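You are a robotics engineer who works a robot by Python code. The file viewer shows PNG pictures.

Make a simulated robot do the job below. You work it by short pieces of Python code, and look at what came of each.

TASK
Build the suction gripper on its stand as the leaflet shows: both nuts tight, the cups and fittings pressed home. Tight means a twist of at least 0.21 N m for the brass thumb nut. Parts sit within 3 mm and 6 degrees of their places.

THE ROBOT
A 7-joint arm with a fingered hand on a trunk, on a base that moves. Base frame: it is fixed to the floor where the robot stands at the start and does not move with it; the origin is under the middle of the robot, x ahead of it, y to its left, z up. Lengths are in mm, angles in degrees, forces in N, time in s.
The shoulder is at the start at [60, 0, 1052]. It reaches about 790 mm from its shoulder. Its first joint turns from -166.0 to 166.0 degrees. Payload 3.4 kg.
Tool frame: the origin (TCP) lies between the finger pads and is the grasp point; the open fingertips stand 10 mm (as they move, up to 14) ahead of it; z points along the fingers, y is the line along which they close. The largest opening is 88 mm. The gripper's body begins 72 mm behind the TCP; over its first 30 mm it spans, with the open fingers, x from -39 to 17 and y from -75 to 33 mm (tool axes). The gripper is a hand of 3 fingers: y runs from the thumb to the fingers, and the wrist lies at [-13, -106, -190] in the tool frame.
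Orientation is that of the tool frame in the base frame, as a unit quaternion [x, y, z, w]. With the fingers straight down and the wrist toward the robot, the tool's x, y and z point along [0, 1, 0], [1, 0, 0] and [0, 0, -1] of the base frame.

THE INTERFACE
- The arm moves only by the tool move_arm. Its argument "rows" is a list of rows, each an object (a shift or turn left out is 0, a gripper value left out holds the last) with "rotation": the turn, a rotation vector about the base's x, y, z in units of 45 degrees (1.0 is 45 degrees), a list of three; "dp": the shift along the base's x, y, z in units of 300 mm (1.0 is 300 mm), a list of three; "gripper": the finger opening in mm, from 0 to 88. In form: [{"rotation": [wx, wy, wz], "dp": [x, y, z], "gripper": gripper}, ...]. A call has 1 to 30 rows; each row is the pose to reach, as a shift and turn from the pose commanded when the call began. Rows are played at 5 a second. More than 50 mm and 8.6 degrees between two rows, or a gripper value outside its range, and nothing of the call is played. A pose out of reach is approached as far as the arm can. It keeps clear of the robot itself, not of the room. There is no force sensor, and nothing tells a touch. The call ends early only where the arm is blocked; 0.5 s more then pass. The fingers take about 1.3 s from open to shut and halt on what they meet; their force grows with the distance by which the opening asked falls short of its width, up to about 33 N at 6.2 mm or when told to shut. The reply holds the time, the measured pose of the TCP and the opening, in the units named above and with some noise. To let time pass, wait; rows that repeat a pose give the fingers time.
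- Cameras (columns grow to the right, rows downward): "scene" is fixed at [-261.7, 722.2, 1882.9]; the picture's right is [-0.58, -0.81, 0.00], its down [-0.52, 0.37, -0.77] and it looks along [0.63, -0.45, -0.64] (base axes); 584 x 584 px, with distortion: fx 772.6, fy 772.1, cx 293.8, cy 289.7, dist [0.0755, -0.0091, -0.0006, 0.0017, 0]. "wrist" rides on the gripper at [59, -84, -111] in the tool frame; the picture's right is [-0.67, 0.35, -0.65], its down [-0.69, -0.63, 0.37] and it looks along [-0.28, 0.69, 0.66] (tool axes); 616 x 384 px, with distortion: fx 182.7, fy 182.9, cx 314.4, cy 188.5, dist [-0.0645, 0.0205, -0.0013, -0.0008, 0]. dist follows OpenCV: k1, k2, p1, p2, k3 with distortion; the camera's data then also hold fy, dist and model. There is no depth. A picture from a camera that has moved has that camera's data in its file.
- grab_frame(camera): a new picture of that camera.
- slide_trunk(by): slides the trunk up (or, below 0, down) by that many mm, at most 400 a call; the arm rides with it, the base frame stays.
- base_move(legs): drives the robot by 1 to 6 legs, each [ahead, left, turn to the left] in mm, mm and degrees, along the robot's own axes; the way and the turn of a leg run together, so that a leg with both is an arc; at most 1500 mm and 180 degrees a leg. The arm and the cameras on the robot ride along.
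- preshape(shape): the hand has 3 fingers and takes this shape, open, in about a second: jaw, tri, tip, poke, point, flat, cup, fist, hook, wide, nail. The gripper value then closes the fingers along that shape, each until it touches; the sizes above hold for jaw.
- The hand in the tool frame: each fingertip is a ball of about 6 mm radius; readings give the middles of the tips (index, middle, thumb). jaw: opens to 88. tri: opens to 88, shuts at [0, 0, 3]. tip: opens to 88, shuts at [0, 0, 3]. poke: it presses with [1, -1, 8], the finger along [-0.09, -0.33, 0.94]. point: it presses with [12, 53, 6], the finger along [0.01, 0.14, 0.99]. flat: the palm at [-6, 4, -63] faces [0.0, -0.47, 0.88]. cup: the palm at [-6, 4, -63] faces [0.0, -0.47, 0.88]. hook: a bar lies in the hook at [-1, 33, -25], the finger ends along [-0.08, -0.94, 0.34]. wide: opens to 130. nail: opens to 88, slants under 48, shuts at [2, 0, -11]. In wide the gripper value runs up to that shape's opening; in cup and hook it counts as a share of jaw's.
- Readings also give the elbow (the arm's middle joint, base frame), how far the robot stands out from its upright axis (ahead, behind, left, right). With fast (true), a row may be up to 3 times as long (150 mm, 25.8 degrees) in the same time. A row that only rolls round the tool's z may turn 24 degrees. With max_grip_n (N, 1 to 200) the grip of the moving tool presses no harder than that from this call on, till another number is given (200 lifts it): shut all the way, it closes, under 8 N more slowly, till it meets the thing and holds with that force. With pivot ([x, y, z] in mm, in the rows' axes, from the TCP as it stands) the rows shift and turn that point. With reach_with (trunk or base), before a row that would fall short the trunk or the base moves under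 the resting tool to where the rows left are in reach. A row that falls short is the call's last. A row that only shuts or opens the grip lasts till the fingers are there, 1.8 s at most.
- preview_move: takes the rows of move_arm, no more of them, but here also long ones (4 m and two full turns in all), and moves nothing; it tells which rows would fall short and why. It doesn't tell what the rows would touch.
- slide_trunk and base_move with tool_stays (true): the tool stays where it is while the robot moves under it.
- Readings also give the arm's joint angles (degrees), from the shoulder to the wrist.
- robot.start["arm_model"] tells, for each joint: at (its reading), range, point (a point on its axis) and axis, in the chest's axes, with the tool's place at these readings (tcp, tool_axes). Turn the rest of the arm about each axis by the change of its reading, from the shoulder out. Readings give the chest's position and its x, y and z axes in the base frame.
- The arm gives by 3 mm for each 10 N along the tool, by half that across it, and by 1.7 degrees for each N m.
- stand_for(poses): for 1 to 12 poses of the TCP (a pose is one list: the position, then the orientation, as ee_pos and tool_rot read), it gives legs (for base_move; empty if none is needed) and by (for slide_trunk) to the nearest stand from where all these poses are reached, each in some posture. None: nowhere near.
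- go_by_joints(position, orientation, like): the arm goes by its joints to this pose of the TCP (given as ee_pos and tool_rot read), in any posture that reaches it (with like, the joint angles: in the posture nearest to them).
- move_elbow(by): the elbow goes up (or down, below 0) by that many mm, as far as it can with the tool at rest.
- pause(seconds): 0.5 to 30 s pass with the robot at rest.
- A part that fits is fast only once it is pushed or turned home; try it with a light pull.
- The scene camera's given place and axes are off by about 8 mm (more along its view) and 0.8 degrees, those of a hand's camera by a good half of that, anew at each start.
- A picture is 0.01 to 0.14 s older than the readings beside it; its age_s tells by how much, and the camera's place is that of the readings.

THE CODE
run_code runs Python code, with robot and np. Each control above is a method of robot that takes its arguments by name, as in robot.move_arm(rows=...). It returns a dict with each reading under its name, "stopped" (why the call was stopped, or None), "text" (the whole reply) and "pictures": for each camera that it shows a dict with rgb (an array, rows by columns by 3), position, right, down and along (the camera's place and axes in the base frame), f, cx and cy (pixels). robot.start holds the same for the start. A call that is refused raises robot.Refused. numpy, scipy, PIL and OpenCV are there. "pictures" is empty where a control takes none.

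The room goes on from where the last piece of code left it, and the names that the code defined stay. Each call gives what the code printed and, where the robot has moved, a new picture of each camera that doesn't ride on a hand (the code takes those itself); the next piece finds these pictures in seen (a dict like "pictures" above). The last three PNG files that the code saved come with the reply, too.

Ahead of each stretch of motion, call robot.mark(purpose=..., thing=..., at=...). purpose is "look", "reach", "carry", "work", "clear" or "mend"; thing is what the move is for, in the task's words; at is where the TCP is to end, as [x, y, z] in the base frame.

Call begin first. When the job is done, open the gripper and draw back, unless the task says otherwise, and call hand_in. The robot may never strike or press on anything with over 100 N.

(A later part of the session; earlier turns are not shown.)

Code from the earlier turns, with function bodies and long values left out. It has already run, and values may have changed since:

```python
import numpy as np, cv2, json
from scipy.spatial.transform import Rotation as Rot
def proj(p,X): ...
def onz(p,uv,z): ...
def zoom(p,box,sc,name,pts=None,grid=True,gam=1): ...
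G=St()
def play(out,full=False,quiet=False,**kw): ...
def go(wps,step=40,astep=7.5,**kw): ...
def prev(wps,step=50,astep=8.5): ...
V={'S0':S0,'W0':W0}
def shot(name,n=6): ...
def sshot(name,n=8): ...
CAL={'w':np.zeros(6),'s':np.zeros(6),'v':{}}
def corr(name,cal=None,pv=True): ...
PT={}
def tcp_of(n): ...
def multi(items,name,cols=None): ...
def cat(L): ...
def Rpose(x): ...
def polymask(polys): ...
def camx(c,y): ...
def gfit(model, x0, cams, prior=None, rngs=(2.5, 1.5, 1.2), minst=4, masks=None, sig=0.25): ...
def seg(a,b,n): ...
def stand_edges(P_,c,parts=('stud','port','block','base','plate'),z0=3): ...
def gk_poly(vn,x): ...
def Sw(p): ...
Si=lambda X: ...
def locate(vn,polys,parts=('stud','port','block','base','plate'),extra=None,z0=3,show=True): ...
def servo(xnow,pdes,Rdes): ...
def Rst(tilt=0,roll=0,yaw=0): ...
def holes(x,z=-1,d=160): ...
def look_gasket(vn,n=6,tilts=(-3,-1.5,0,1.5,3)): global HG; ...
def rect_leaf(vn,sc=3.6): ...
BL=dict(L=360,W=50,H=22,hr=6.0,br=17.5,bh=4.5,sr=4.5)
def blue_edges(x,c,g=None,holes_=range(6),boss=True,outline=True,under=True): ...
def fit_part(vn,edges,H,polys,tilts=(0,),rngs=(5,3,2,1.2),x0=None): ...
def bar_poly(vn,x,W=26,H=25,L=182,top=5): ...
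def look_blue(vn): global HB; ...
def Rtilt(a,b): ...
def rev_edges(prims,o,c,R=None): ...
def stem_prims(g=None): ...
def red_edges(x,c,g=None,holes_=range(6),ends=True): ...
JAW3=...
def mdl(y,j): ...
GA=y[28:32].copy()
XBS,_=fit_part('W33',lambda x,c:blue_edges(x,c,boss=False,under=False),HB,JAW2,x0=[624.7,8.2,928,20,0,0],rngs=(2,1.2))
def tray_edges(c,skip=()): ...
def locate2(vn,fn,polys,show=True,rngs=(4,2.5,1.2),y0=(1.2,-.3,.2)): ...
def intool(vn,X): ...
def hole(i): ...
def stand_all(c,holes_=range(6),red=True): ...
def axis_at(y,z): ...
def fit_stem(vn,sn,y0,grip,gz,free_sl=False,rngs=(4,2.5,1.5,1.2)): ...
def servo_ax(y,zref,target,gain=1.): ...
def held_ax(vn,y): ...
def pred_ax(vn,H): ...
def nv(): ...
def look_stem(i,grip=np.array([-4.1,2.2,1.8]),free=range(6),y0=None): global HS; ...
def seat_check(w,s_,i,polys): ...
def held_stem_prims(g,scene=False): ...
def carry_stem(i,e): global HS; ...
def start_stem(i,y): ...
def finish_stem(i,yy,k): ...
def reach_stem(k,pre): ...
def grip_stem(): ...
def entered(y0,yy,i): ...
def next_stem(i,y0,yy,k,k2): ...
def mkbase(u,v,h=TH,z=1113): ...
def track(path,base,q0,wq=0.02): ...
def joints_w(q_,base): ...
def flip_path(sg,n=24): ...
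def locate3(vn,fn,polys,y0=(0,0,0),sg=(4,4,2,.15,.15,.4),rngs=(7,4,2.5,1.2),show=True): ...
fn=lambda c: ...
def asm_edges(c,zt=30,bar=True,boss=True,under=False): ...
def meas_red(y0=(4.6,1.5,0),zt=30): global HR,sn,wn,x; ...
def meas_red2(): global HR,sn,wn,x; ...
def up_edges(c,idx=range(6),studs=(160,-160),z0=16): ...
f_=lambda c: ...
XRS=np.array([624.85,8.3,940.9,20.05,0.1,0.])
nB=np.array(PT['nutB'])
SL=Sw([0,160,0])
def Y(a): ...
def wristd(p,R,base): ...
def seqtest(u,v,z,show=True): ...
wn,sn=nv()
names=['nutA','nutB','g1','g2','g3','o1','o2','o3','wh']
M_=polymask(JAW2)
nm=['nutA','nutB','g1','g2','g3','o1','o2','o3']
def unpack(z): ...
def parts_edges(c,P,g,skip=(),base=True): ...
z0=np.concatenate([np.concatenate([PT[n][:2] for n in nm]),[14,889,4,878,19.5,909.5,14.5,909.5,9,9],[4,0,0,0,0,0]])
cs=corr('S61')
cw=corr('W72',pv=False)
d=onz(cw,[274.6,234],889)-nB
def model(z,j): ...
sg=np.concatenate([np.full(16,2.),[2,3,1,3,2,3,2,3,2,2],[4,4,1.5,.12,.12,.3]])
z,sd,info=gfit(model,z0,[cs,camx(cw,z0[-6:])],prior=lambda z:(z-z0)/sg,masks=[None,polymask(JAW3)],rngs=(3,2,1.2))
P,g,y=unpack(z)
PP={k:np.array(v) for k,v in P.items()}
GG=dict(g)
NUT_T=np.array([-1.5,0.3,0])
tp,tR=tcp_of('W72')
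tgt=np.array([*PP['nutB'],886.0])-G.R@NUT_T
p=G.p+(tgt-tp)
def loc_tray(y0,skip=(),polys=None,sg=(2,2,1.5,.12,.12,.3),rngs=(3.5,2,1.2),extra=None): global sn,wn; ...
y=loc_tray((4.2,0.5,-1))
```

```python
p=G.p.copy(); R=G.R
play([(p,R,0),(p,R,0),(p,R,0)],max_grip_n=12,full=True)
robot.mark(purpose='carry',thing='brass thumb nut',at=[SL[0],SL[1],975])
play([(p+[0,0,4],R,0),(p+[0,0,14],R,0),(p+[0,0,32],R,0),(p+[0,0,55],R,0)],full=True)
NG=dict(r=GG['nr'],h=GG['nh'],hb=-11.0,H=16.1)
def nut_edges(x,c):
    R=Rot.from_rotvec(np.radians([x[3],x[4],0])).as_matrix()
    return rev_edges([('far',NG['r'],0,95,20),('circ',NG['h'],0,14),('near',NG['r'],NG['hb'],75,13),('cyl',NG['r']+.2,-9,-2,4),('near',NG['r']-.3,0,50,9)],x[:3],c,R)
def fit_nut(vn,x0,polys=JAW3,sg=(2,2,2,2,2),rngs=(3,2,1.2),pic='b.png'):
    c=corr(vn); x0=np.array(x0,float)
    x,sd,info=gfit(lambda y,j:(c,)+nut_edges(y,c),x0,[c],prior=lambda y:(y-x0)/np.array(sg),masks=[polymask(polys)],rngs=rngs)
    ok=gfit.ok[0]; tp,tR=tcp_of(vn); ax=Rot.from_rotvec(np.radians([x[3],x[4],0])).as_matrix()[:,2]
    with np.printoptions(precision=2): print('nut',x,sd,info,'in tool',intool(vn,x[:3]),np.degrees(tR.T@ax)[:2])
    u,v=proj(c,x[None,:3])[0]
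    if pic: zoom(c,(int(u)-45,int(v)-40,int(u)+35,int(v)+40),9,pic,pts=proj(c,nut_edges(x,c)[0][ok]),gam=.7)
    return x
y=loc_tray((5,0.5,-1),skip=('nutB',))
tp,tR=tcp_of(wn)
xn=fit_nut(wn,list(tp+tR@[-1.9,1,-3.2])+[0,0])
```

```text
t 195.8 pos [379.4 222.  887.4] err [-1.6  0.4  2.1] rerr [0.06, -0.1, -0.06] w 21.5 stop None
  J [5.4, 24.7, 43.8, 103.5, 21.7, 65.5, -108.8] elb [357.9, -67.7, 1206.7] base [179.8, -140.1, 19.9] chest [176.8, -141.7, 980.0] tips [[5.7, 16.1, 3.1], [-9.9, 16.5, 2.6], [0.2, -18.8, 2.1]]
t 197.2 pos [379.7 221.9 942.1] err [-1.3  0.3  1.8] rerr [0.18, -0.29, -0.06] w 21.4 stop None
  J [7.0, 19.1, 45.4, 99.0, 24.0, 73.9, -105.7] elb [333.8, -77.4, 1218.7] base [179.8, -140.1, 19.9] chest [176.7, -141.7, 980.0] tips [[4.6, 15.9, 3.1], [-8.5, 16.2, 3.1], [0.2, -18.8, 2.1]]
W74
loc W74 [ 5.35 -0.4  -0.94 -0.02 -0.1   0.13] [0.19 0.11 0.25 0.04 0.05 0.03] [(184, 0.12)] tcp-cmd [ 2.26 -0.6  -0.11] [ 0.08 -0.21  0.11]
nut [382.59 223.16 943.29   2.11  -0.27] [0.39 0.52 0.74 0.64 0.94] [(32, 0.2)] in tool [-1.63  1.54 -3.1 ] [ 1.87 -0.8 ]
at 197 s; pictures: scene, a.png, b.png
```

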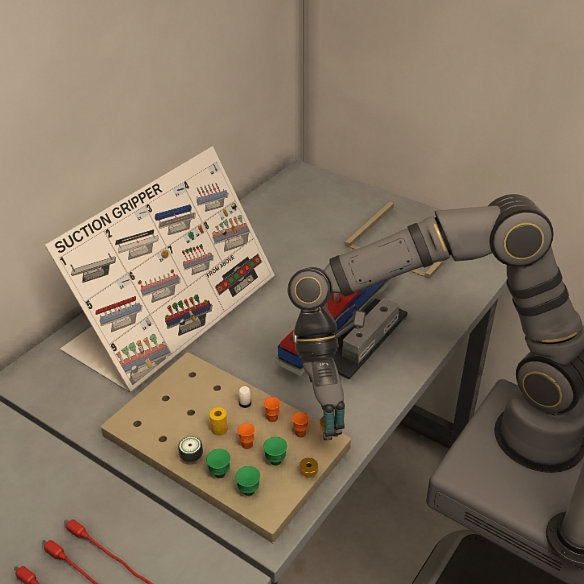

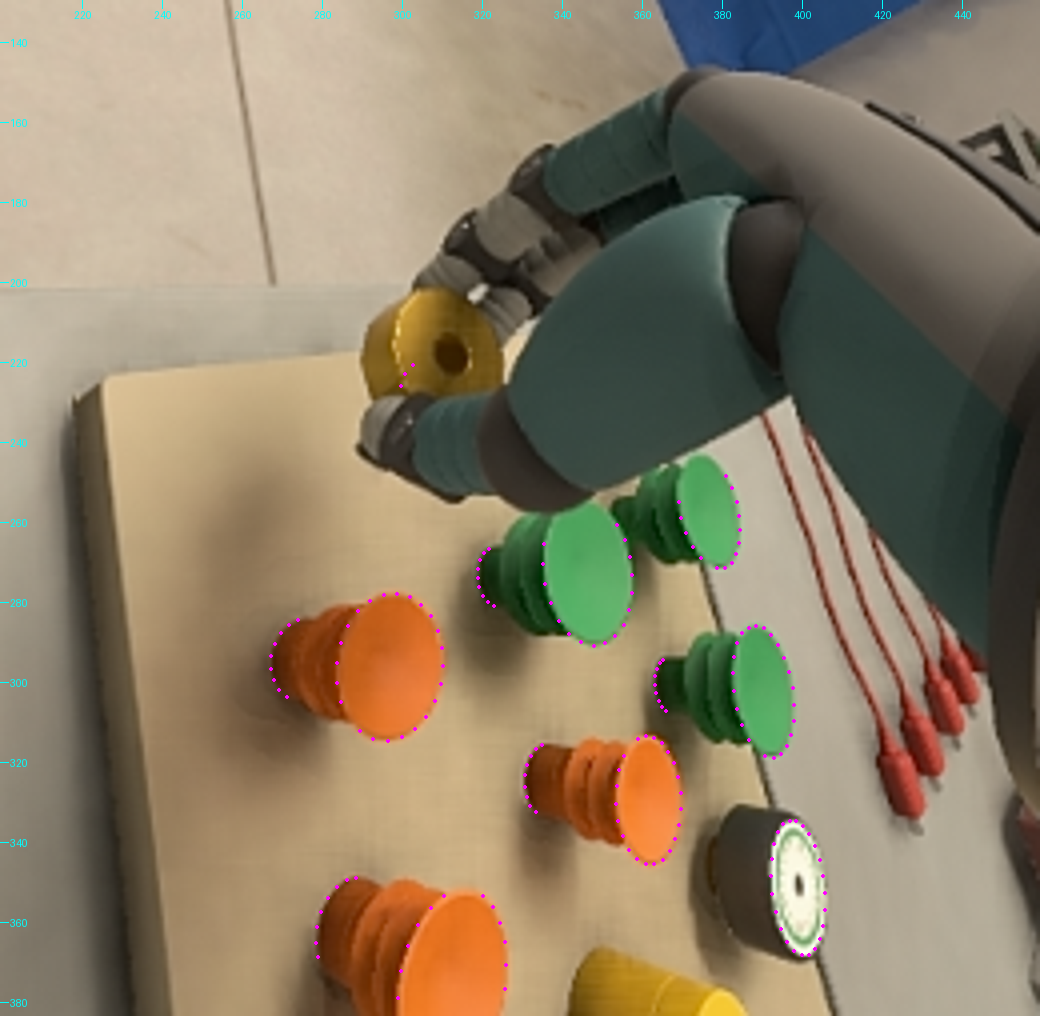

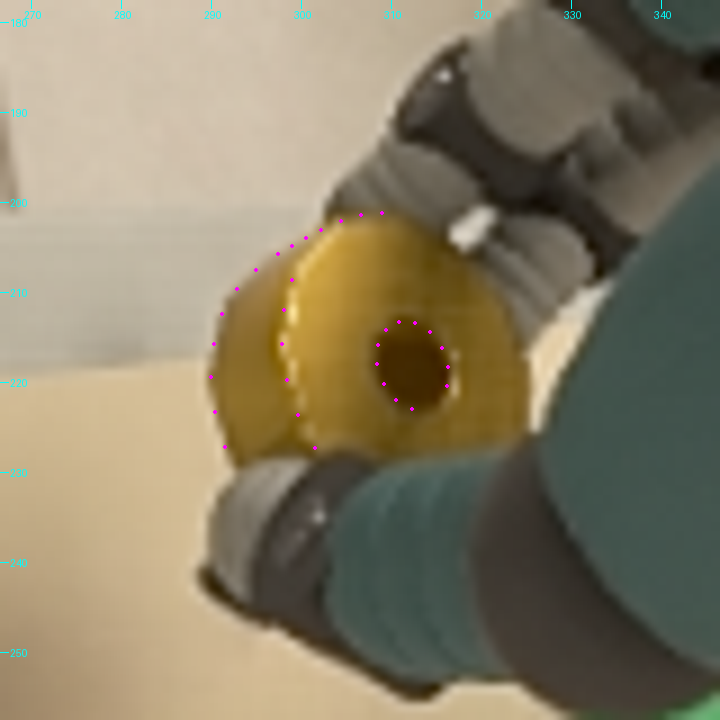

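```python
print(JAW3)
NUTM=[[(286,243),(290,229),(300,226),(324,224),(327,212),(334,198),(346,187),(362,178),(372,150),(420,140),(616,120),(616,384),(470,384),(440,300),(395,235),(350,262),(310,260)]]
xn=fit_nut(wn,xn,polys=NUTM,pic=None)
HN=intool(wn,xn[:3])
OFF=np.array([2.3,0,0])
R=Y(60); p=np.array([SL[0],SL[1],986])-R@HN-OFF
pm=G.p+(p-G.p)*0.55; pm[2]=995
prev([(pm,Y(92),0),(p,R,0)])
go([(pm,Y(92),0),(p+[0,0,6],Y(63),0),(p,R,0),(p,R,0)],step=35,astep=7.5,full=True)
def stand_lm(c,idx=range(6),studs=(160,-160),ports=True):
    E=[up_edges(c,idx,studs),red_edges(XRS,c,holes_=idx),blue_edges(XBS,c,holes_=[],boss=False)]
    return cat(E)
wn,sn=nv(); shot(wn); print(wn)
c=corr(wn); CAL['v'][wn]=np.array([4,0,-1,0,0,0.]); c=corr(wn)
zoom(c,(0,0,616,384),2,'a.png',pts=proj(c,stand_lm(c)[0]),gam=.8)
```

```text
[[(284, 232), (305, 228), (318, 220), (314, 205), (304, 196), (313, 178), (345, 155), (380, 140), (616, 130), (616, 384), (490, 384), (462, 345), (443, 295), (415, 265), (397, 238), (345, 265), (310, 265), (284, 252)]]
nut [382.73 222.98 943.6    2.44  -0.1 ] [0.31 0.44 0.6  0.56 0.91] [(41, 0.18)] in tool [-1.52  1.33 -3.42] [ 2.09 -1.09]
every row is in reach
fingertips at the last pose, as now bent (base frame): [[563.0, 174.0, 981.0], [576.0, 171.0, 981.0], [561.0, 138.0, 982.0]]
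t 199.8 pos [564.4 156.8 983.3] err [-1.6 -0.2  0.7] rerr [0.1, -0.12, -0.34] w 21.4 stop None
  J [20.1, 6.8, 30.2, 101.7, 31.6, 51.6, -66.0] elb [297.2, -104.7, 1236.6] base [179.8, -140.1, 19.9] chest [176.7, -141.9, 980.0] tips [[4.6, 15.9, 3.1], [-8.5, 16.2, 3.1], [0.2, -18.8, 2.1]]
W75
at 200 s; pictures: scene, a.png
```

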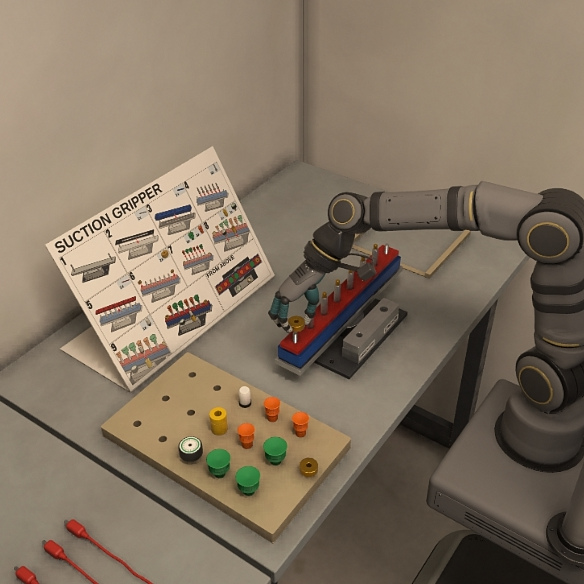

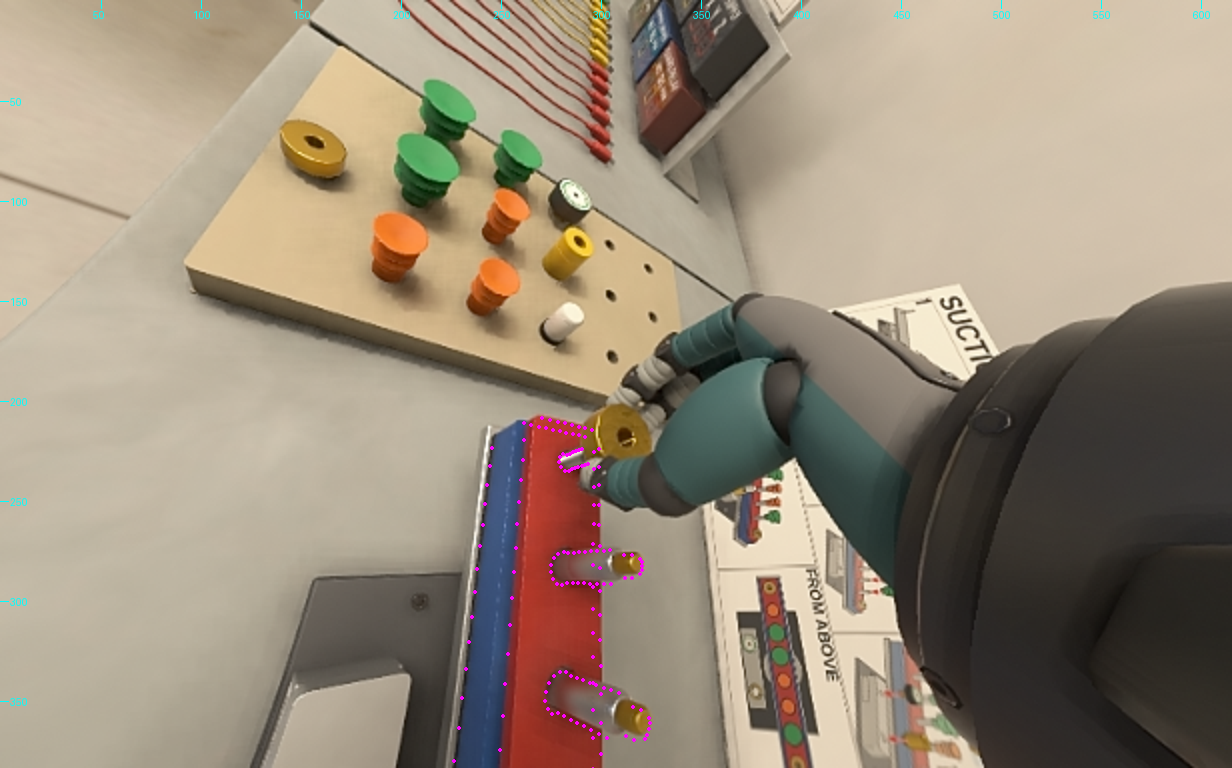

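```python
NUTBODY=[[(288,208),(300,199),(312,197),(328,205),(330,232),(288,232)]]
SKIP=['nutB']
def stand_lm(c,idx=range(6),studs=(160,-160),tray=True):
    E=[up_edges(c,idx,studs),red_edges(XRS,c,holes_=idx,ends=len(studs)>0)]
    # blue bar: only its lower near edge and ends
    Rb=Rpose(XBS); cl=Rb.T@(c['position']-XBS[:3]); sx=np.sign(cl[0]); 
    if abs(cl[0])>30:
        X,T=seg([sx*BL['W']/2,-172,-BL['H']],[sx*BL['W']/2,172,-BL['H']],36); E.append((X@Rb.T+XBS[:3],T@Rb.T))
    if tray: E.append(parts_edges(c,PP,GG,SKIP,base=False))
    return cat(E)
def loc_stand(y0=(4,0,-1),polys=None,new=True,box=(200,130,420,384),sg=(2,2,1.5,.12,.12,.3),**kw):
    global wn,sn
    if new: wn,sn=nv(); shot(wn); print(wn)
    f_=lambda c:stand_lm(c,**kw)
    y=locate3(wn,f_,list(JAW3)+NUTBODY if polys is None else polys,y0=y0,sg=sg,rngs=(3.5,2,1.2)); ok=gfit.ok[0]; c=corr(wn)
    zoom(c,box,4,'a.png',pts=proj(c,f_(c)[0][ok]),gam=.8); return y
y=loc_stand(new=False,box=(120,30,420,384))
tp,tR=tcp_of(wn)
xn=fit_nut(wn,list(tp+tR@HN)+[0,0],polys=NUTM); print('nut-stud',xn[:2]-SL[:2])
sshot(sn); cs=corr(sn)
xs,sd,info=gfit(lambda y,j:(cs,)+nut_edges([y[0],y[1],xn[2],0,0],cs),xn[:2],[cs],rngs=(2,1.2)); print('scene',xs-SL[:2],sd,info)
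st,sd,info=gfit(lambda y,j:(cs,)+rev_edges([('cyl',3.72,43,56,8),('near',4.4,40,80,8)],[y[0],y[1],901],cs),SL[:2],[cs],rngs=(1.5,1.2)); print('stud in scene',st-SL[:2],sd,info)
zoom(cs,(265,290,335,360),12,'c.png',pts=proj(cs,nut_edges([xs[0],xs[1],xn[2],0,0],cs)[0]))
```

```text
loc W75 [ 4.23 -1.44 -0.67 -0.18  0.04  0.3 ] [0.16 0.09 0.11 0.03 0.04 0.02] [(299, 0.22)] tcp-cmd [ 1.   -0.73  0.97] [-0.08 -0.2   0.11]
nut [568.59 157.23 986.77   0.15   0.59] [0.37 0.43 0.63 0.82 0.73] [(40, 0.12)] in tool [-1.44  1.25 -3.21] [-0.81 -0.09]
nut-stud [-1.4 -0.8]
scene [-2.3 -1.4] [0.1 0.1] [(60, 0.11)]
stud in scene [-1.   2.7] [0.4 0.4] [(19, 0.23)]
at 200 s; pictures: a.png, b.png, c.png
```

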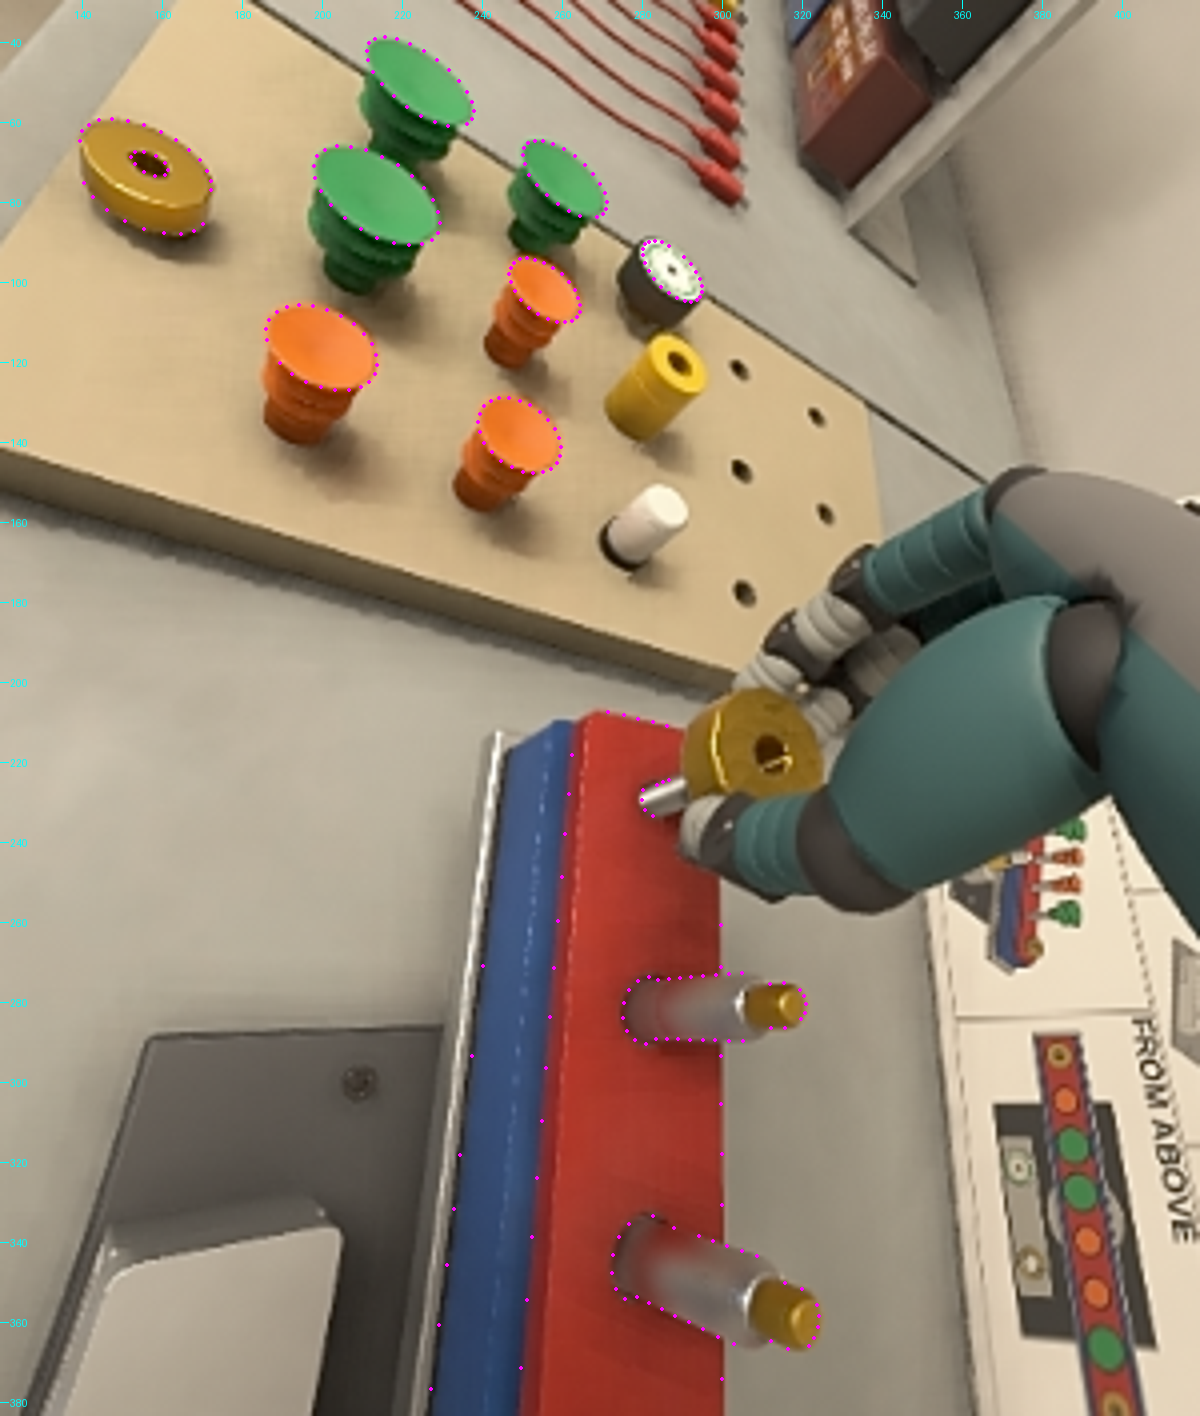

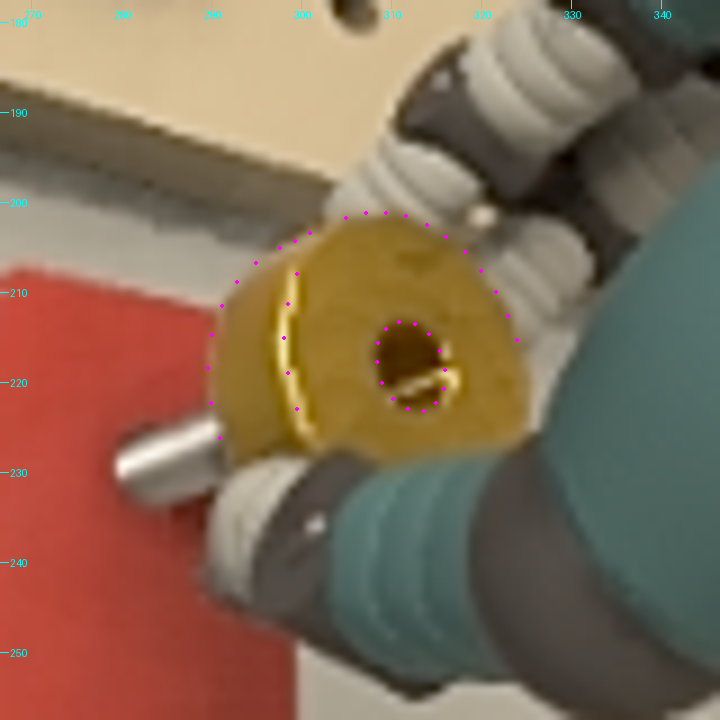

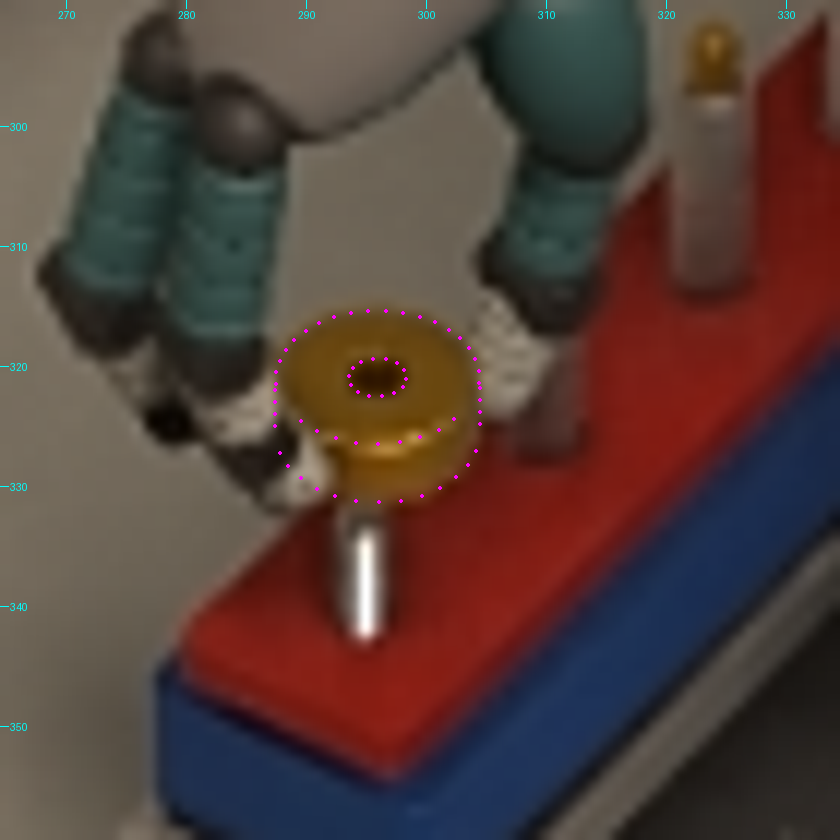

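```python
print(proj(cs,np.array([[SL[0],SL[1],944],[SL[0],SL[1],955],hole(1)+[0,0,57]])))
d=np.array([1.7,1.0,978.6-xn[2]])
p=G.p+d; R=G.R
robot.mark(purpose='carry',thing='brass thumb nut',at=list(p-[0,0,5]))
play([(p+[0,0,3],R,0),(p,R,0),(p,R,0)])
def meas_nut(S,y0=(4,-.5,-1),scene=True,**kw):
    global xn,HN
    y=loc_stand(y0=y0,**kw)
    tp,tR=tcp_of(wn)
    xn=fit_nut(wn,list(tp+tR@HN)+[0,0],polys=NUTM); print('nut-stud',xn[:2]-S[:2],'nut top',xn[2])
    if scene:
        sshot(sn); cs=corr(sn)
        xs,sd,info=gfit(lambda y,j:(cs,)+nut_edges([y[0],y[1],xn[2],0,0],cs),xn[:2],[cs],rngs=(2,1.2)); print('scene',xs-S[:2],sd,info)
        u,v=proj(cs,np.array([[S[0],S[1],965]]))[0]
        zoom(cs,(int(u)-35,int(v)-35,int(u)+35,int(v)+35),10,'c.png',pts=proj(cs,nut_edges([xs[0],xs[1],xn[2],0,0],cs)[0]))
meas_nut(SL)
```

```text
[[294.7 338.7]
 [294.7 334.1]
 [323.8 293.5]]
t 200.5 pos [566.9 159.1 976.4] err [-0.8  1.1  2. ] rerr [0.1, -0.12, -0.23] w 21.4 stop None
W76
loc W76 [ 3.1  -1.21 -0.62 -0.2  -0.04  0.14] [0.15 0.08 0.1  0.03 0.04 0.02] [(290, 0.21)] tcp-cmd [ 0.26 -0.07  0.46] [-0.1  -0.27 -0.  ]
nut [569.59 159.02 978.03  -0.33   0.82] [0.38 0.45 0.65 0.87 0.71] [(41, 0.14)] in tool [-1.46  1.4  -3.15] [-1.03  0.41]
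nut-stud [-0.4  1. ] nut top 978.0268792256219
scene [-1.4  0.2] [0.1 0.1] [(61, 0.2)]
at 201 s; pictures: scene, a.png, b.png, c.png
```

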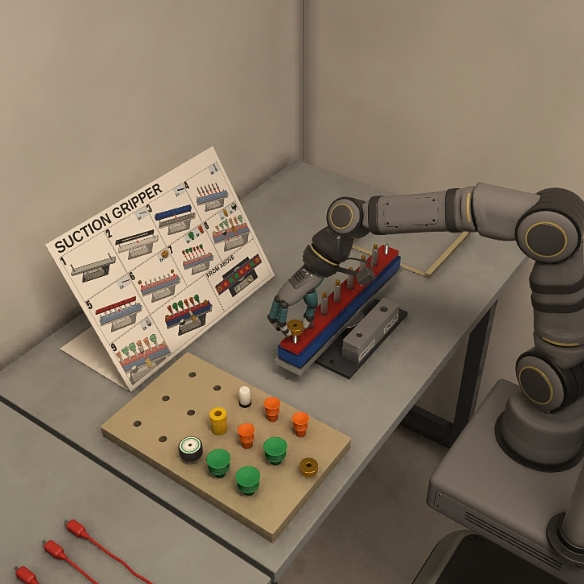

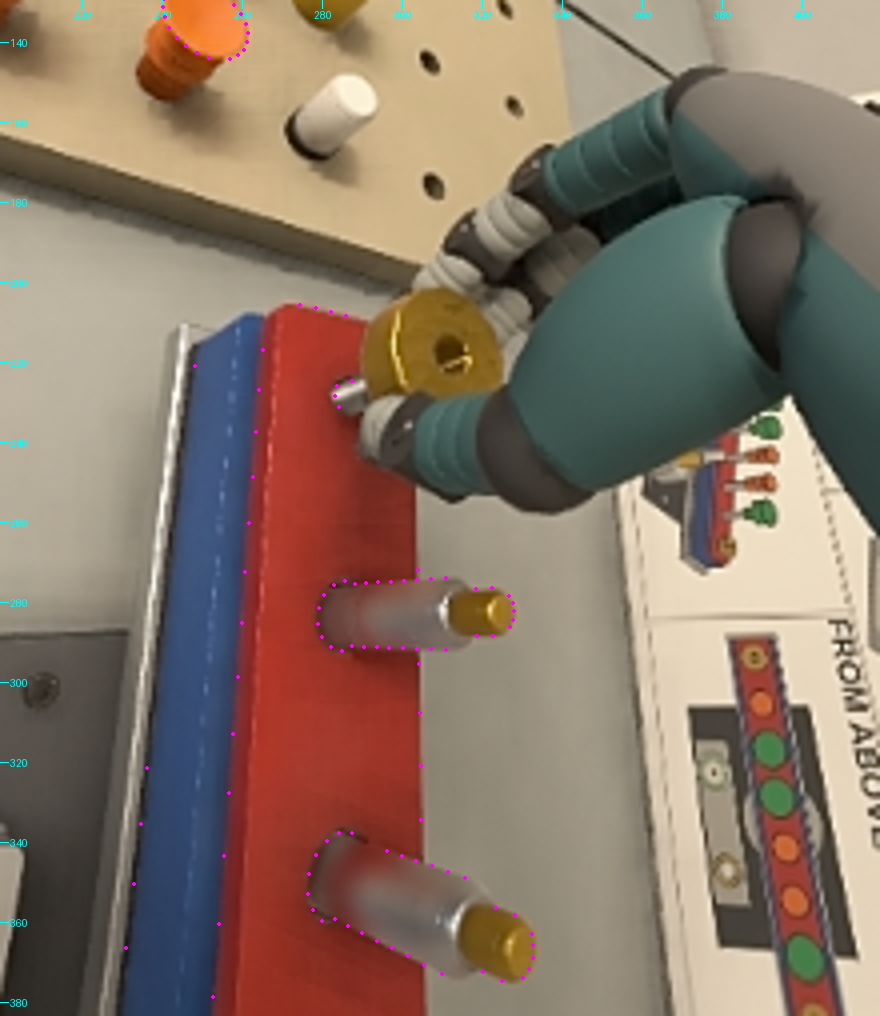

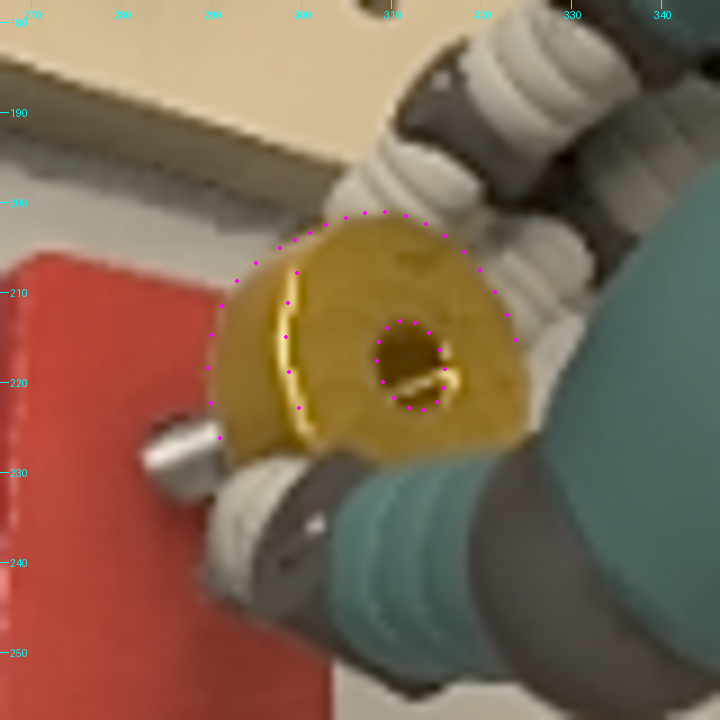

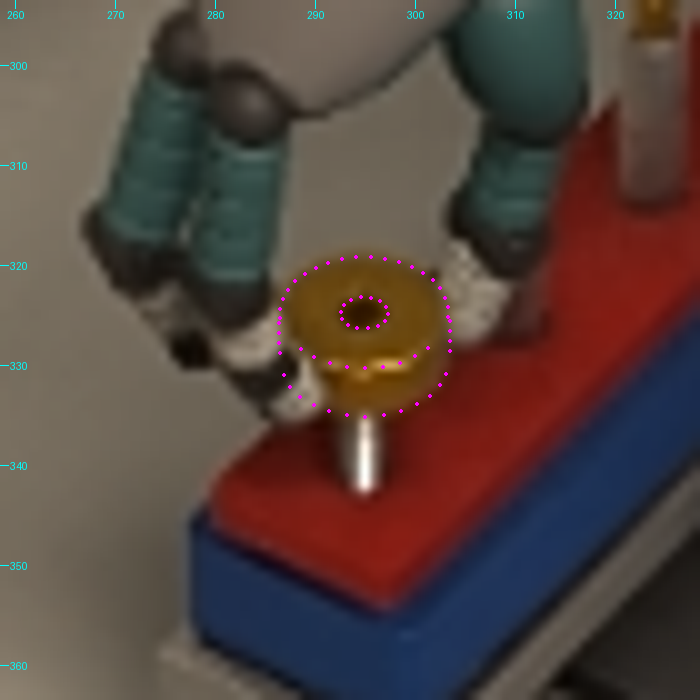

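```python
p=G.p+[0.6,-0.6,-6]; R=G.R
play([(p+[0,0,4],R,0),(p+[0,0,2],R,0),(p,R,0),(p,R,0)],full=True)
meas_nut(SL)
```

```text
t 201.5 pos [567.1 158.5 968.8] err [-1.2  1.1  0.4] rerr [0.1, -0.12, -0.23] w 21.1 stop None
  J [19.9, 8.3, 30.2, 102.9, 31.7, 49.3, -67.2] elb [299.1, -104.4, 1232.2] base [179.8, -140.1, 19.9] chest [176.8, -141.9, 980.0] tips [[4.6, 15.9, 3.1], [-8.5, 16.2, 3.1], [1.3, -17.9, 1.7]]
W77
loc W77 [ 3.07 -0.73 -0.47 -0.17 -0.2   0.24] [0.15 0.08 0.09 0.03 0.04 0.02] [(287, 0.21)] tcp-cmd [1.05 0.09 0.2 ] [-0.09 -0.26  0.05]
nut [571.65 159.39 970.73  -0.4    1.37] [0.42 0.49 0.71 0.91 0.68] [(39, 0.2)] in tool [-1.97  2.31 -2.1 ] [-1.56  0.58]
nut-stud [1.7 1.4] nut top 970.7282351427275
scene [ 0.9 -0.9] [0.1 0.1] [(59, 0.18)]
at 202 s; pictures: scene, a.png, b.png, c.png
```

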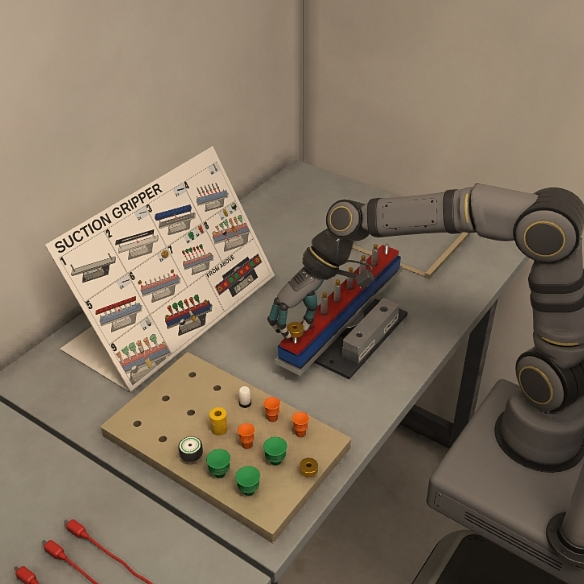

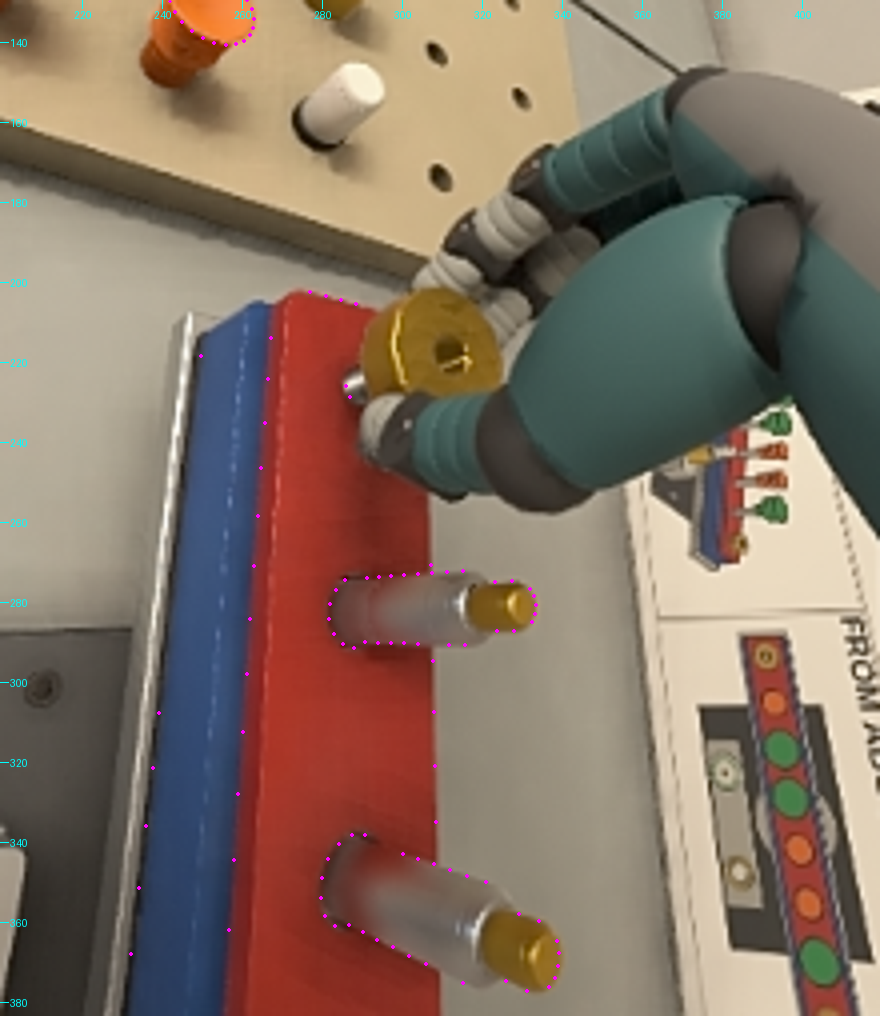

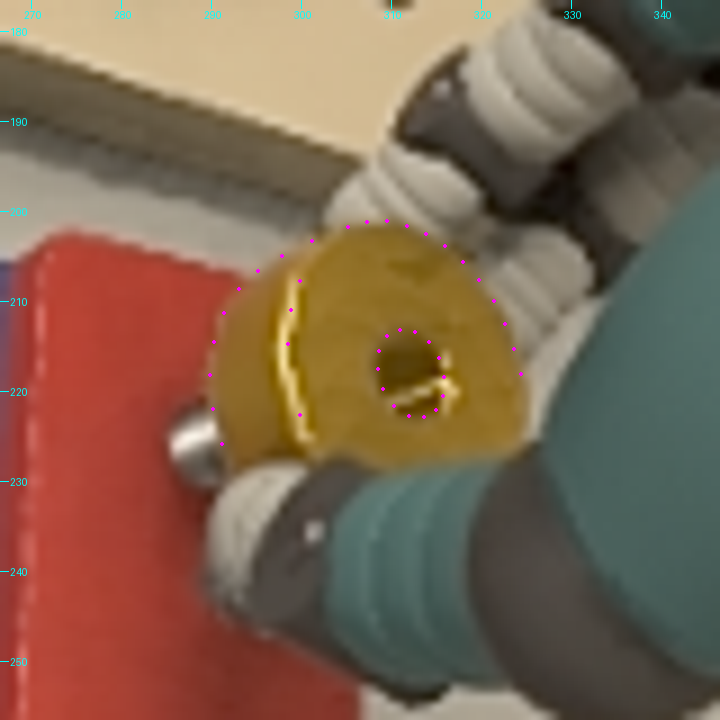

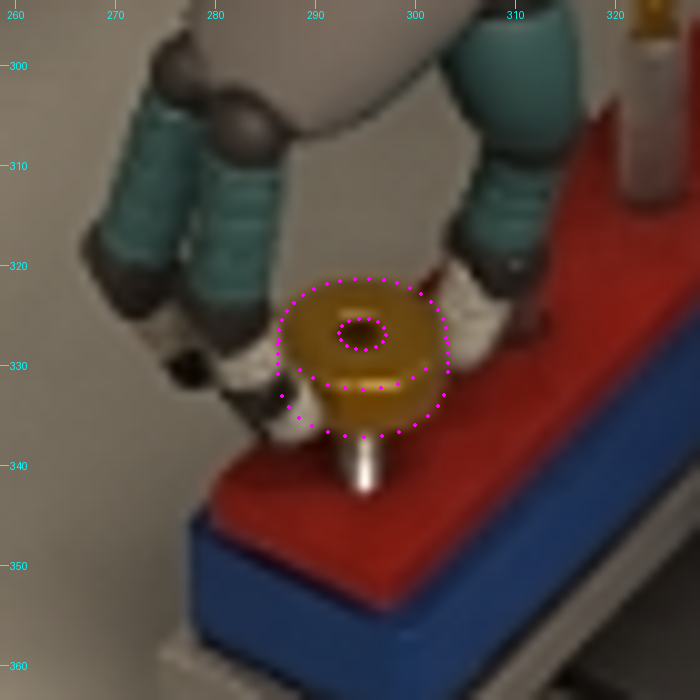

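```python
p=G.p+[-0.3,0,-5]; R=G.R
play([(p+[0,0,3],R,0),(p+[0,0,1],R,0),(p,R,0)],full=True)
def nut_z(vn,S,z0,pic='b.png',polys=None):
    # nut on the stud: only its height is free
    c=corr(vn); x0=np.array([S[0],S[1],z0,0,0.])
    x,sd,info=gfit(lambda y,j:(c,)+nut_edges(y,c),x0,[c],prior=lambda y:(y-x0)/np.array([.25,.25,4,.5,.5]),masks=[polymask(polys or NUTM)],rngs=(3,2,1.2))
    ok=gfit.ok[0]
    with np.printoptions(precision=2): print('nut on stud',x[:2]-S[:2],x[2:],sd[2],info,'in tool',intool(vn,x[:3]))
    u,v=proj(c,x[None,:3])[0]
    if pic: zoom(c,(int(u)-45,int(v)-40,int(u)+35,int(v)+40),9,pic,pts=proj(c,nut_edges(x,c)[0][ok]),gam=.7)
    return x
def scene_z(S,z0,pic='c.png'):
    sshot(sn); cs=corr(sn)
    xs,sd,info=gfit(lambda y,j:(cs,)+nut_edges([S[0]+y[1]*-.58,S[1]+y[1]*-.81,y[0],0,0],cs),[z0,0],[cs],rngs=(2,1.2))
    with np.printoptions(precision=2): print('scene z',xs,sd,info)
    u,v=proj(cs,np.array([[S[0],S[1],960]]))[0]
    if pic: zoom(cs,(int(u)-35,int(v)-35,int(u)+35,int(v)+35),10,pic)
    return xs[0]
y=loc_stand(y0=(3.2,-.8,-.5))
xn=nut_z(wn,SL,tcp_of(wn)[0][2]+3.2); scene_z(SL,xn[2])
```

```text
t 202.5 pos [565.9 156.8 963.8] err [-2.1 -0.6  0.4] rerr [0.1, -0.12, -0.23] w 21.0 stop None
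  J [19.9, 8.4, 30.2, 103.7, 32.1, 48.5, -67.9] elb [298.9, -103.6, 1232.2] base [179.8, -140.1, 19.9] chest [176.8, -141.9, 980.0] tips [[4.6, 15.9, 3.1], [-10.0, 16.1, 2.7], [1.3, -17.9, 1.7]]
W78
loc W78 [ 3.23 -1.46 -1.21 -0.12  0.03  0.27] [0.14 0.07 0.08 0.03 0.04 0.02] [(284, 0.22)] tcp-cmd [ 0.83 -0.27 -0.04] [-0.11 -0.28 -0.02]
nut on stud [-0.05 -0.08] [966.73   0.17  -0.01] 0.26051257510161957 [(39, 0.22)] in tool [-1.01  1.02 -3.35]
scene z [966.26   0.72] [0.14 0.11] [(57, 0.19)]
at 202 s; pictures: scene, a.png, b.png, c.png
```

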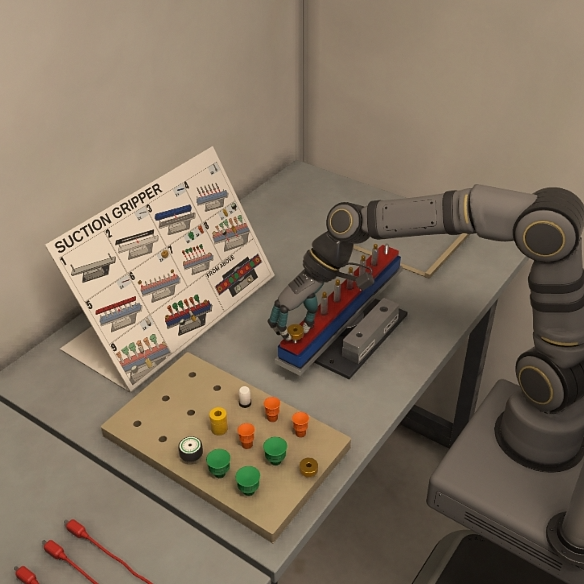

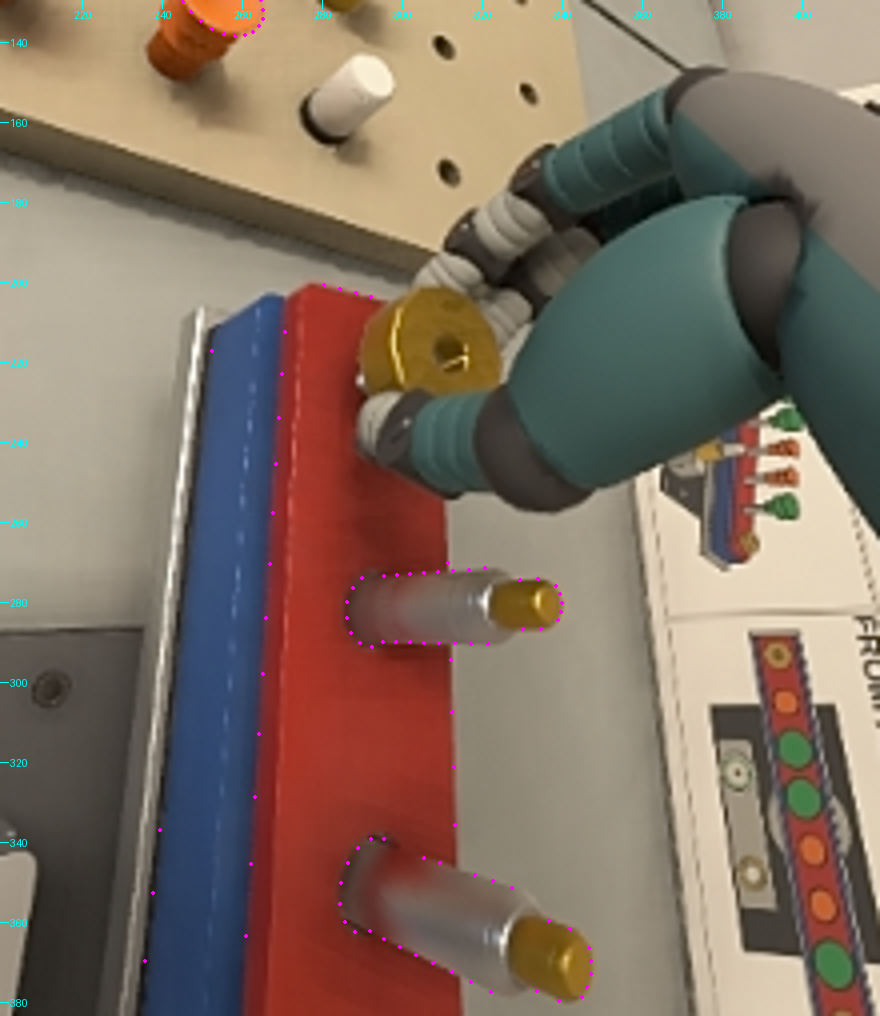

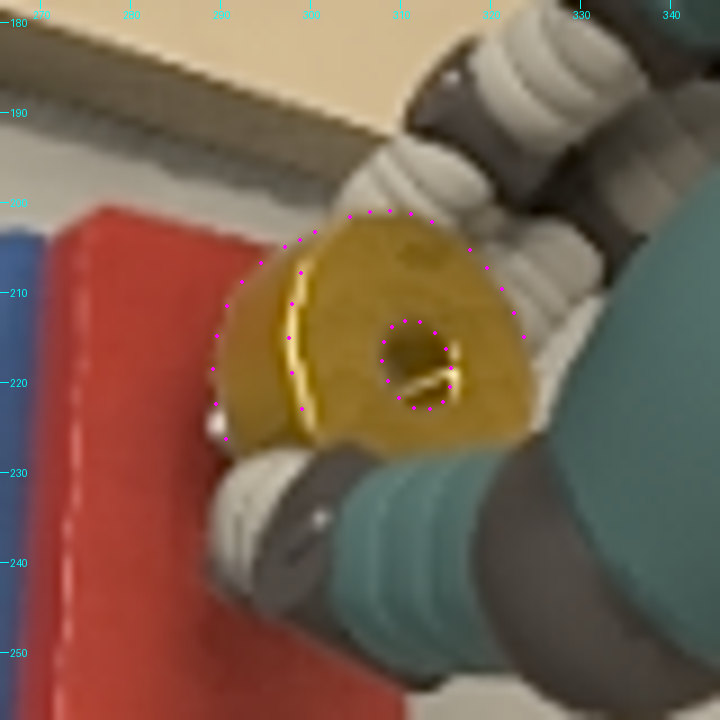

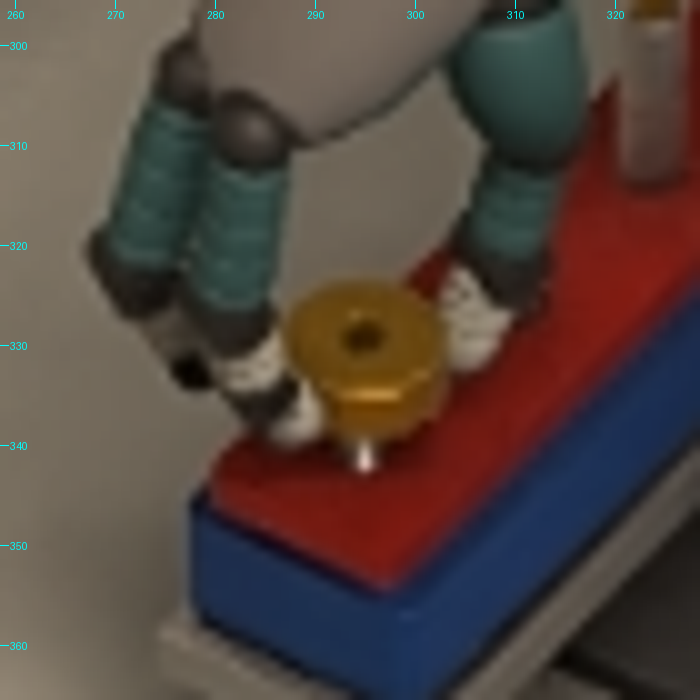

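```python
p=G.p+[0.2,0,-5]; R=G.R
play([(p+[0,0,3],R,0),(p+[0,0,1],R,0),(p,R,0)],full=True)
y=loc_stand(y0=(3.2,-1,-.8))
xn=nut_z(wn,SL,tcp_of(wn)[0][2]+3.2); scene_z(SL,xn[2])
```

```text
t 203.3 pos [566.9 159.  959.1] err [-1.3  1.6  0.7] rerr [0.1, -0.12, -0.23] w 21.1 stop None
  J [19.9, 8.8, 30.2, 104.1, 32.2, 47.9, -68.3] elb [299.2, -105.8, 1235.4] base [179.8, -140.1, 19.9] chest [176.8, -141.9, 980.0] tips [[4.6, 15.9, 3.1], [-10.0, 16.1, 2.7], [1.3, -17.9, 1.7]]
W79
loc W79 [ 3.95 -2.07  0.55 -0.16  0.    0.14] [0.14 0.07 0.09 0.02 0.04 0.02] [(286, 0.22)] tcp-cmd [ 0.9  -0.25  0.88] [-0.17 -0.22  0.  ]
nut on stud [-0.05  0.04] [962.85   0.11  -0.06] 0.2599303665924652 [(41, 0.17)] in tool [-0.71  1.07 -3.56]
scene z [962.15   0.67] [0.15 0.12] [(49, 0.17)]
at 203 s; pictures: scene, a.png, b.png, c.png
```

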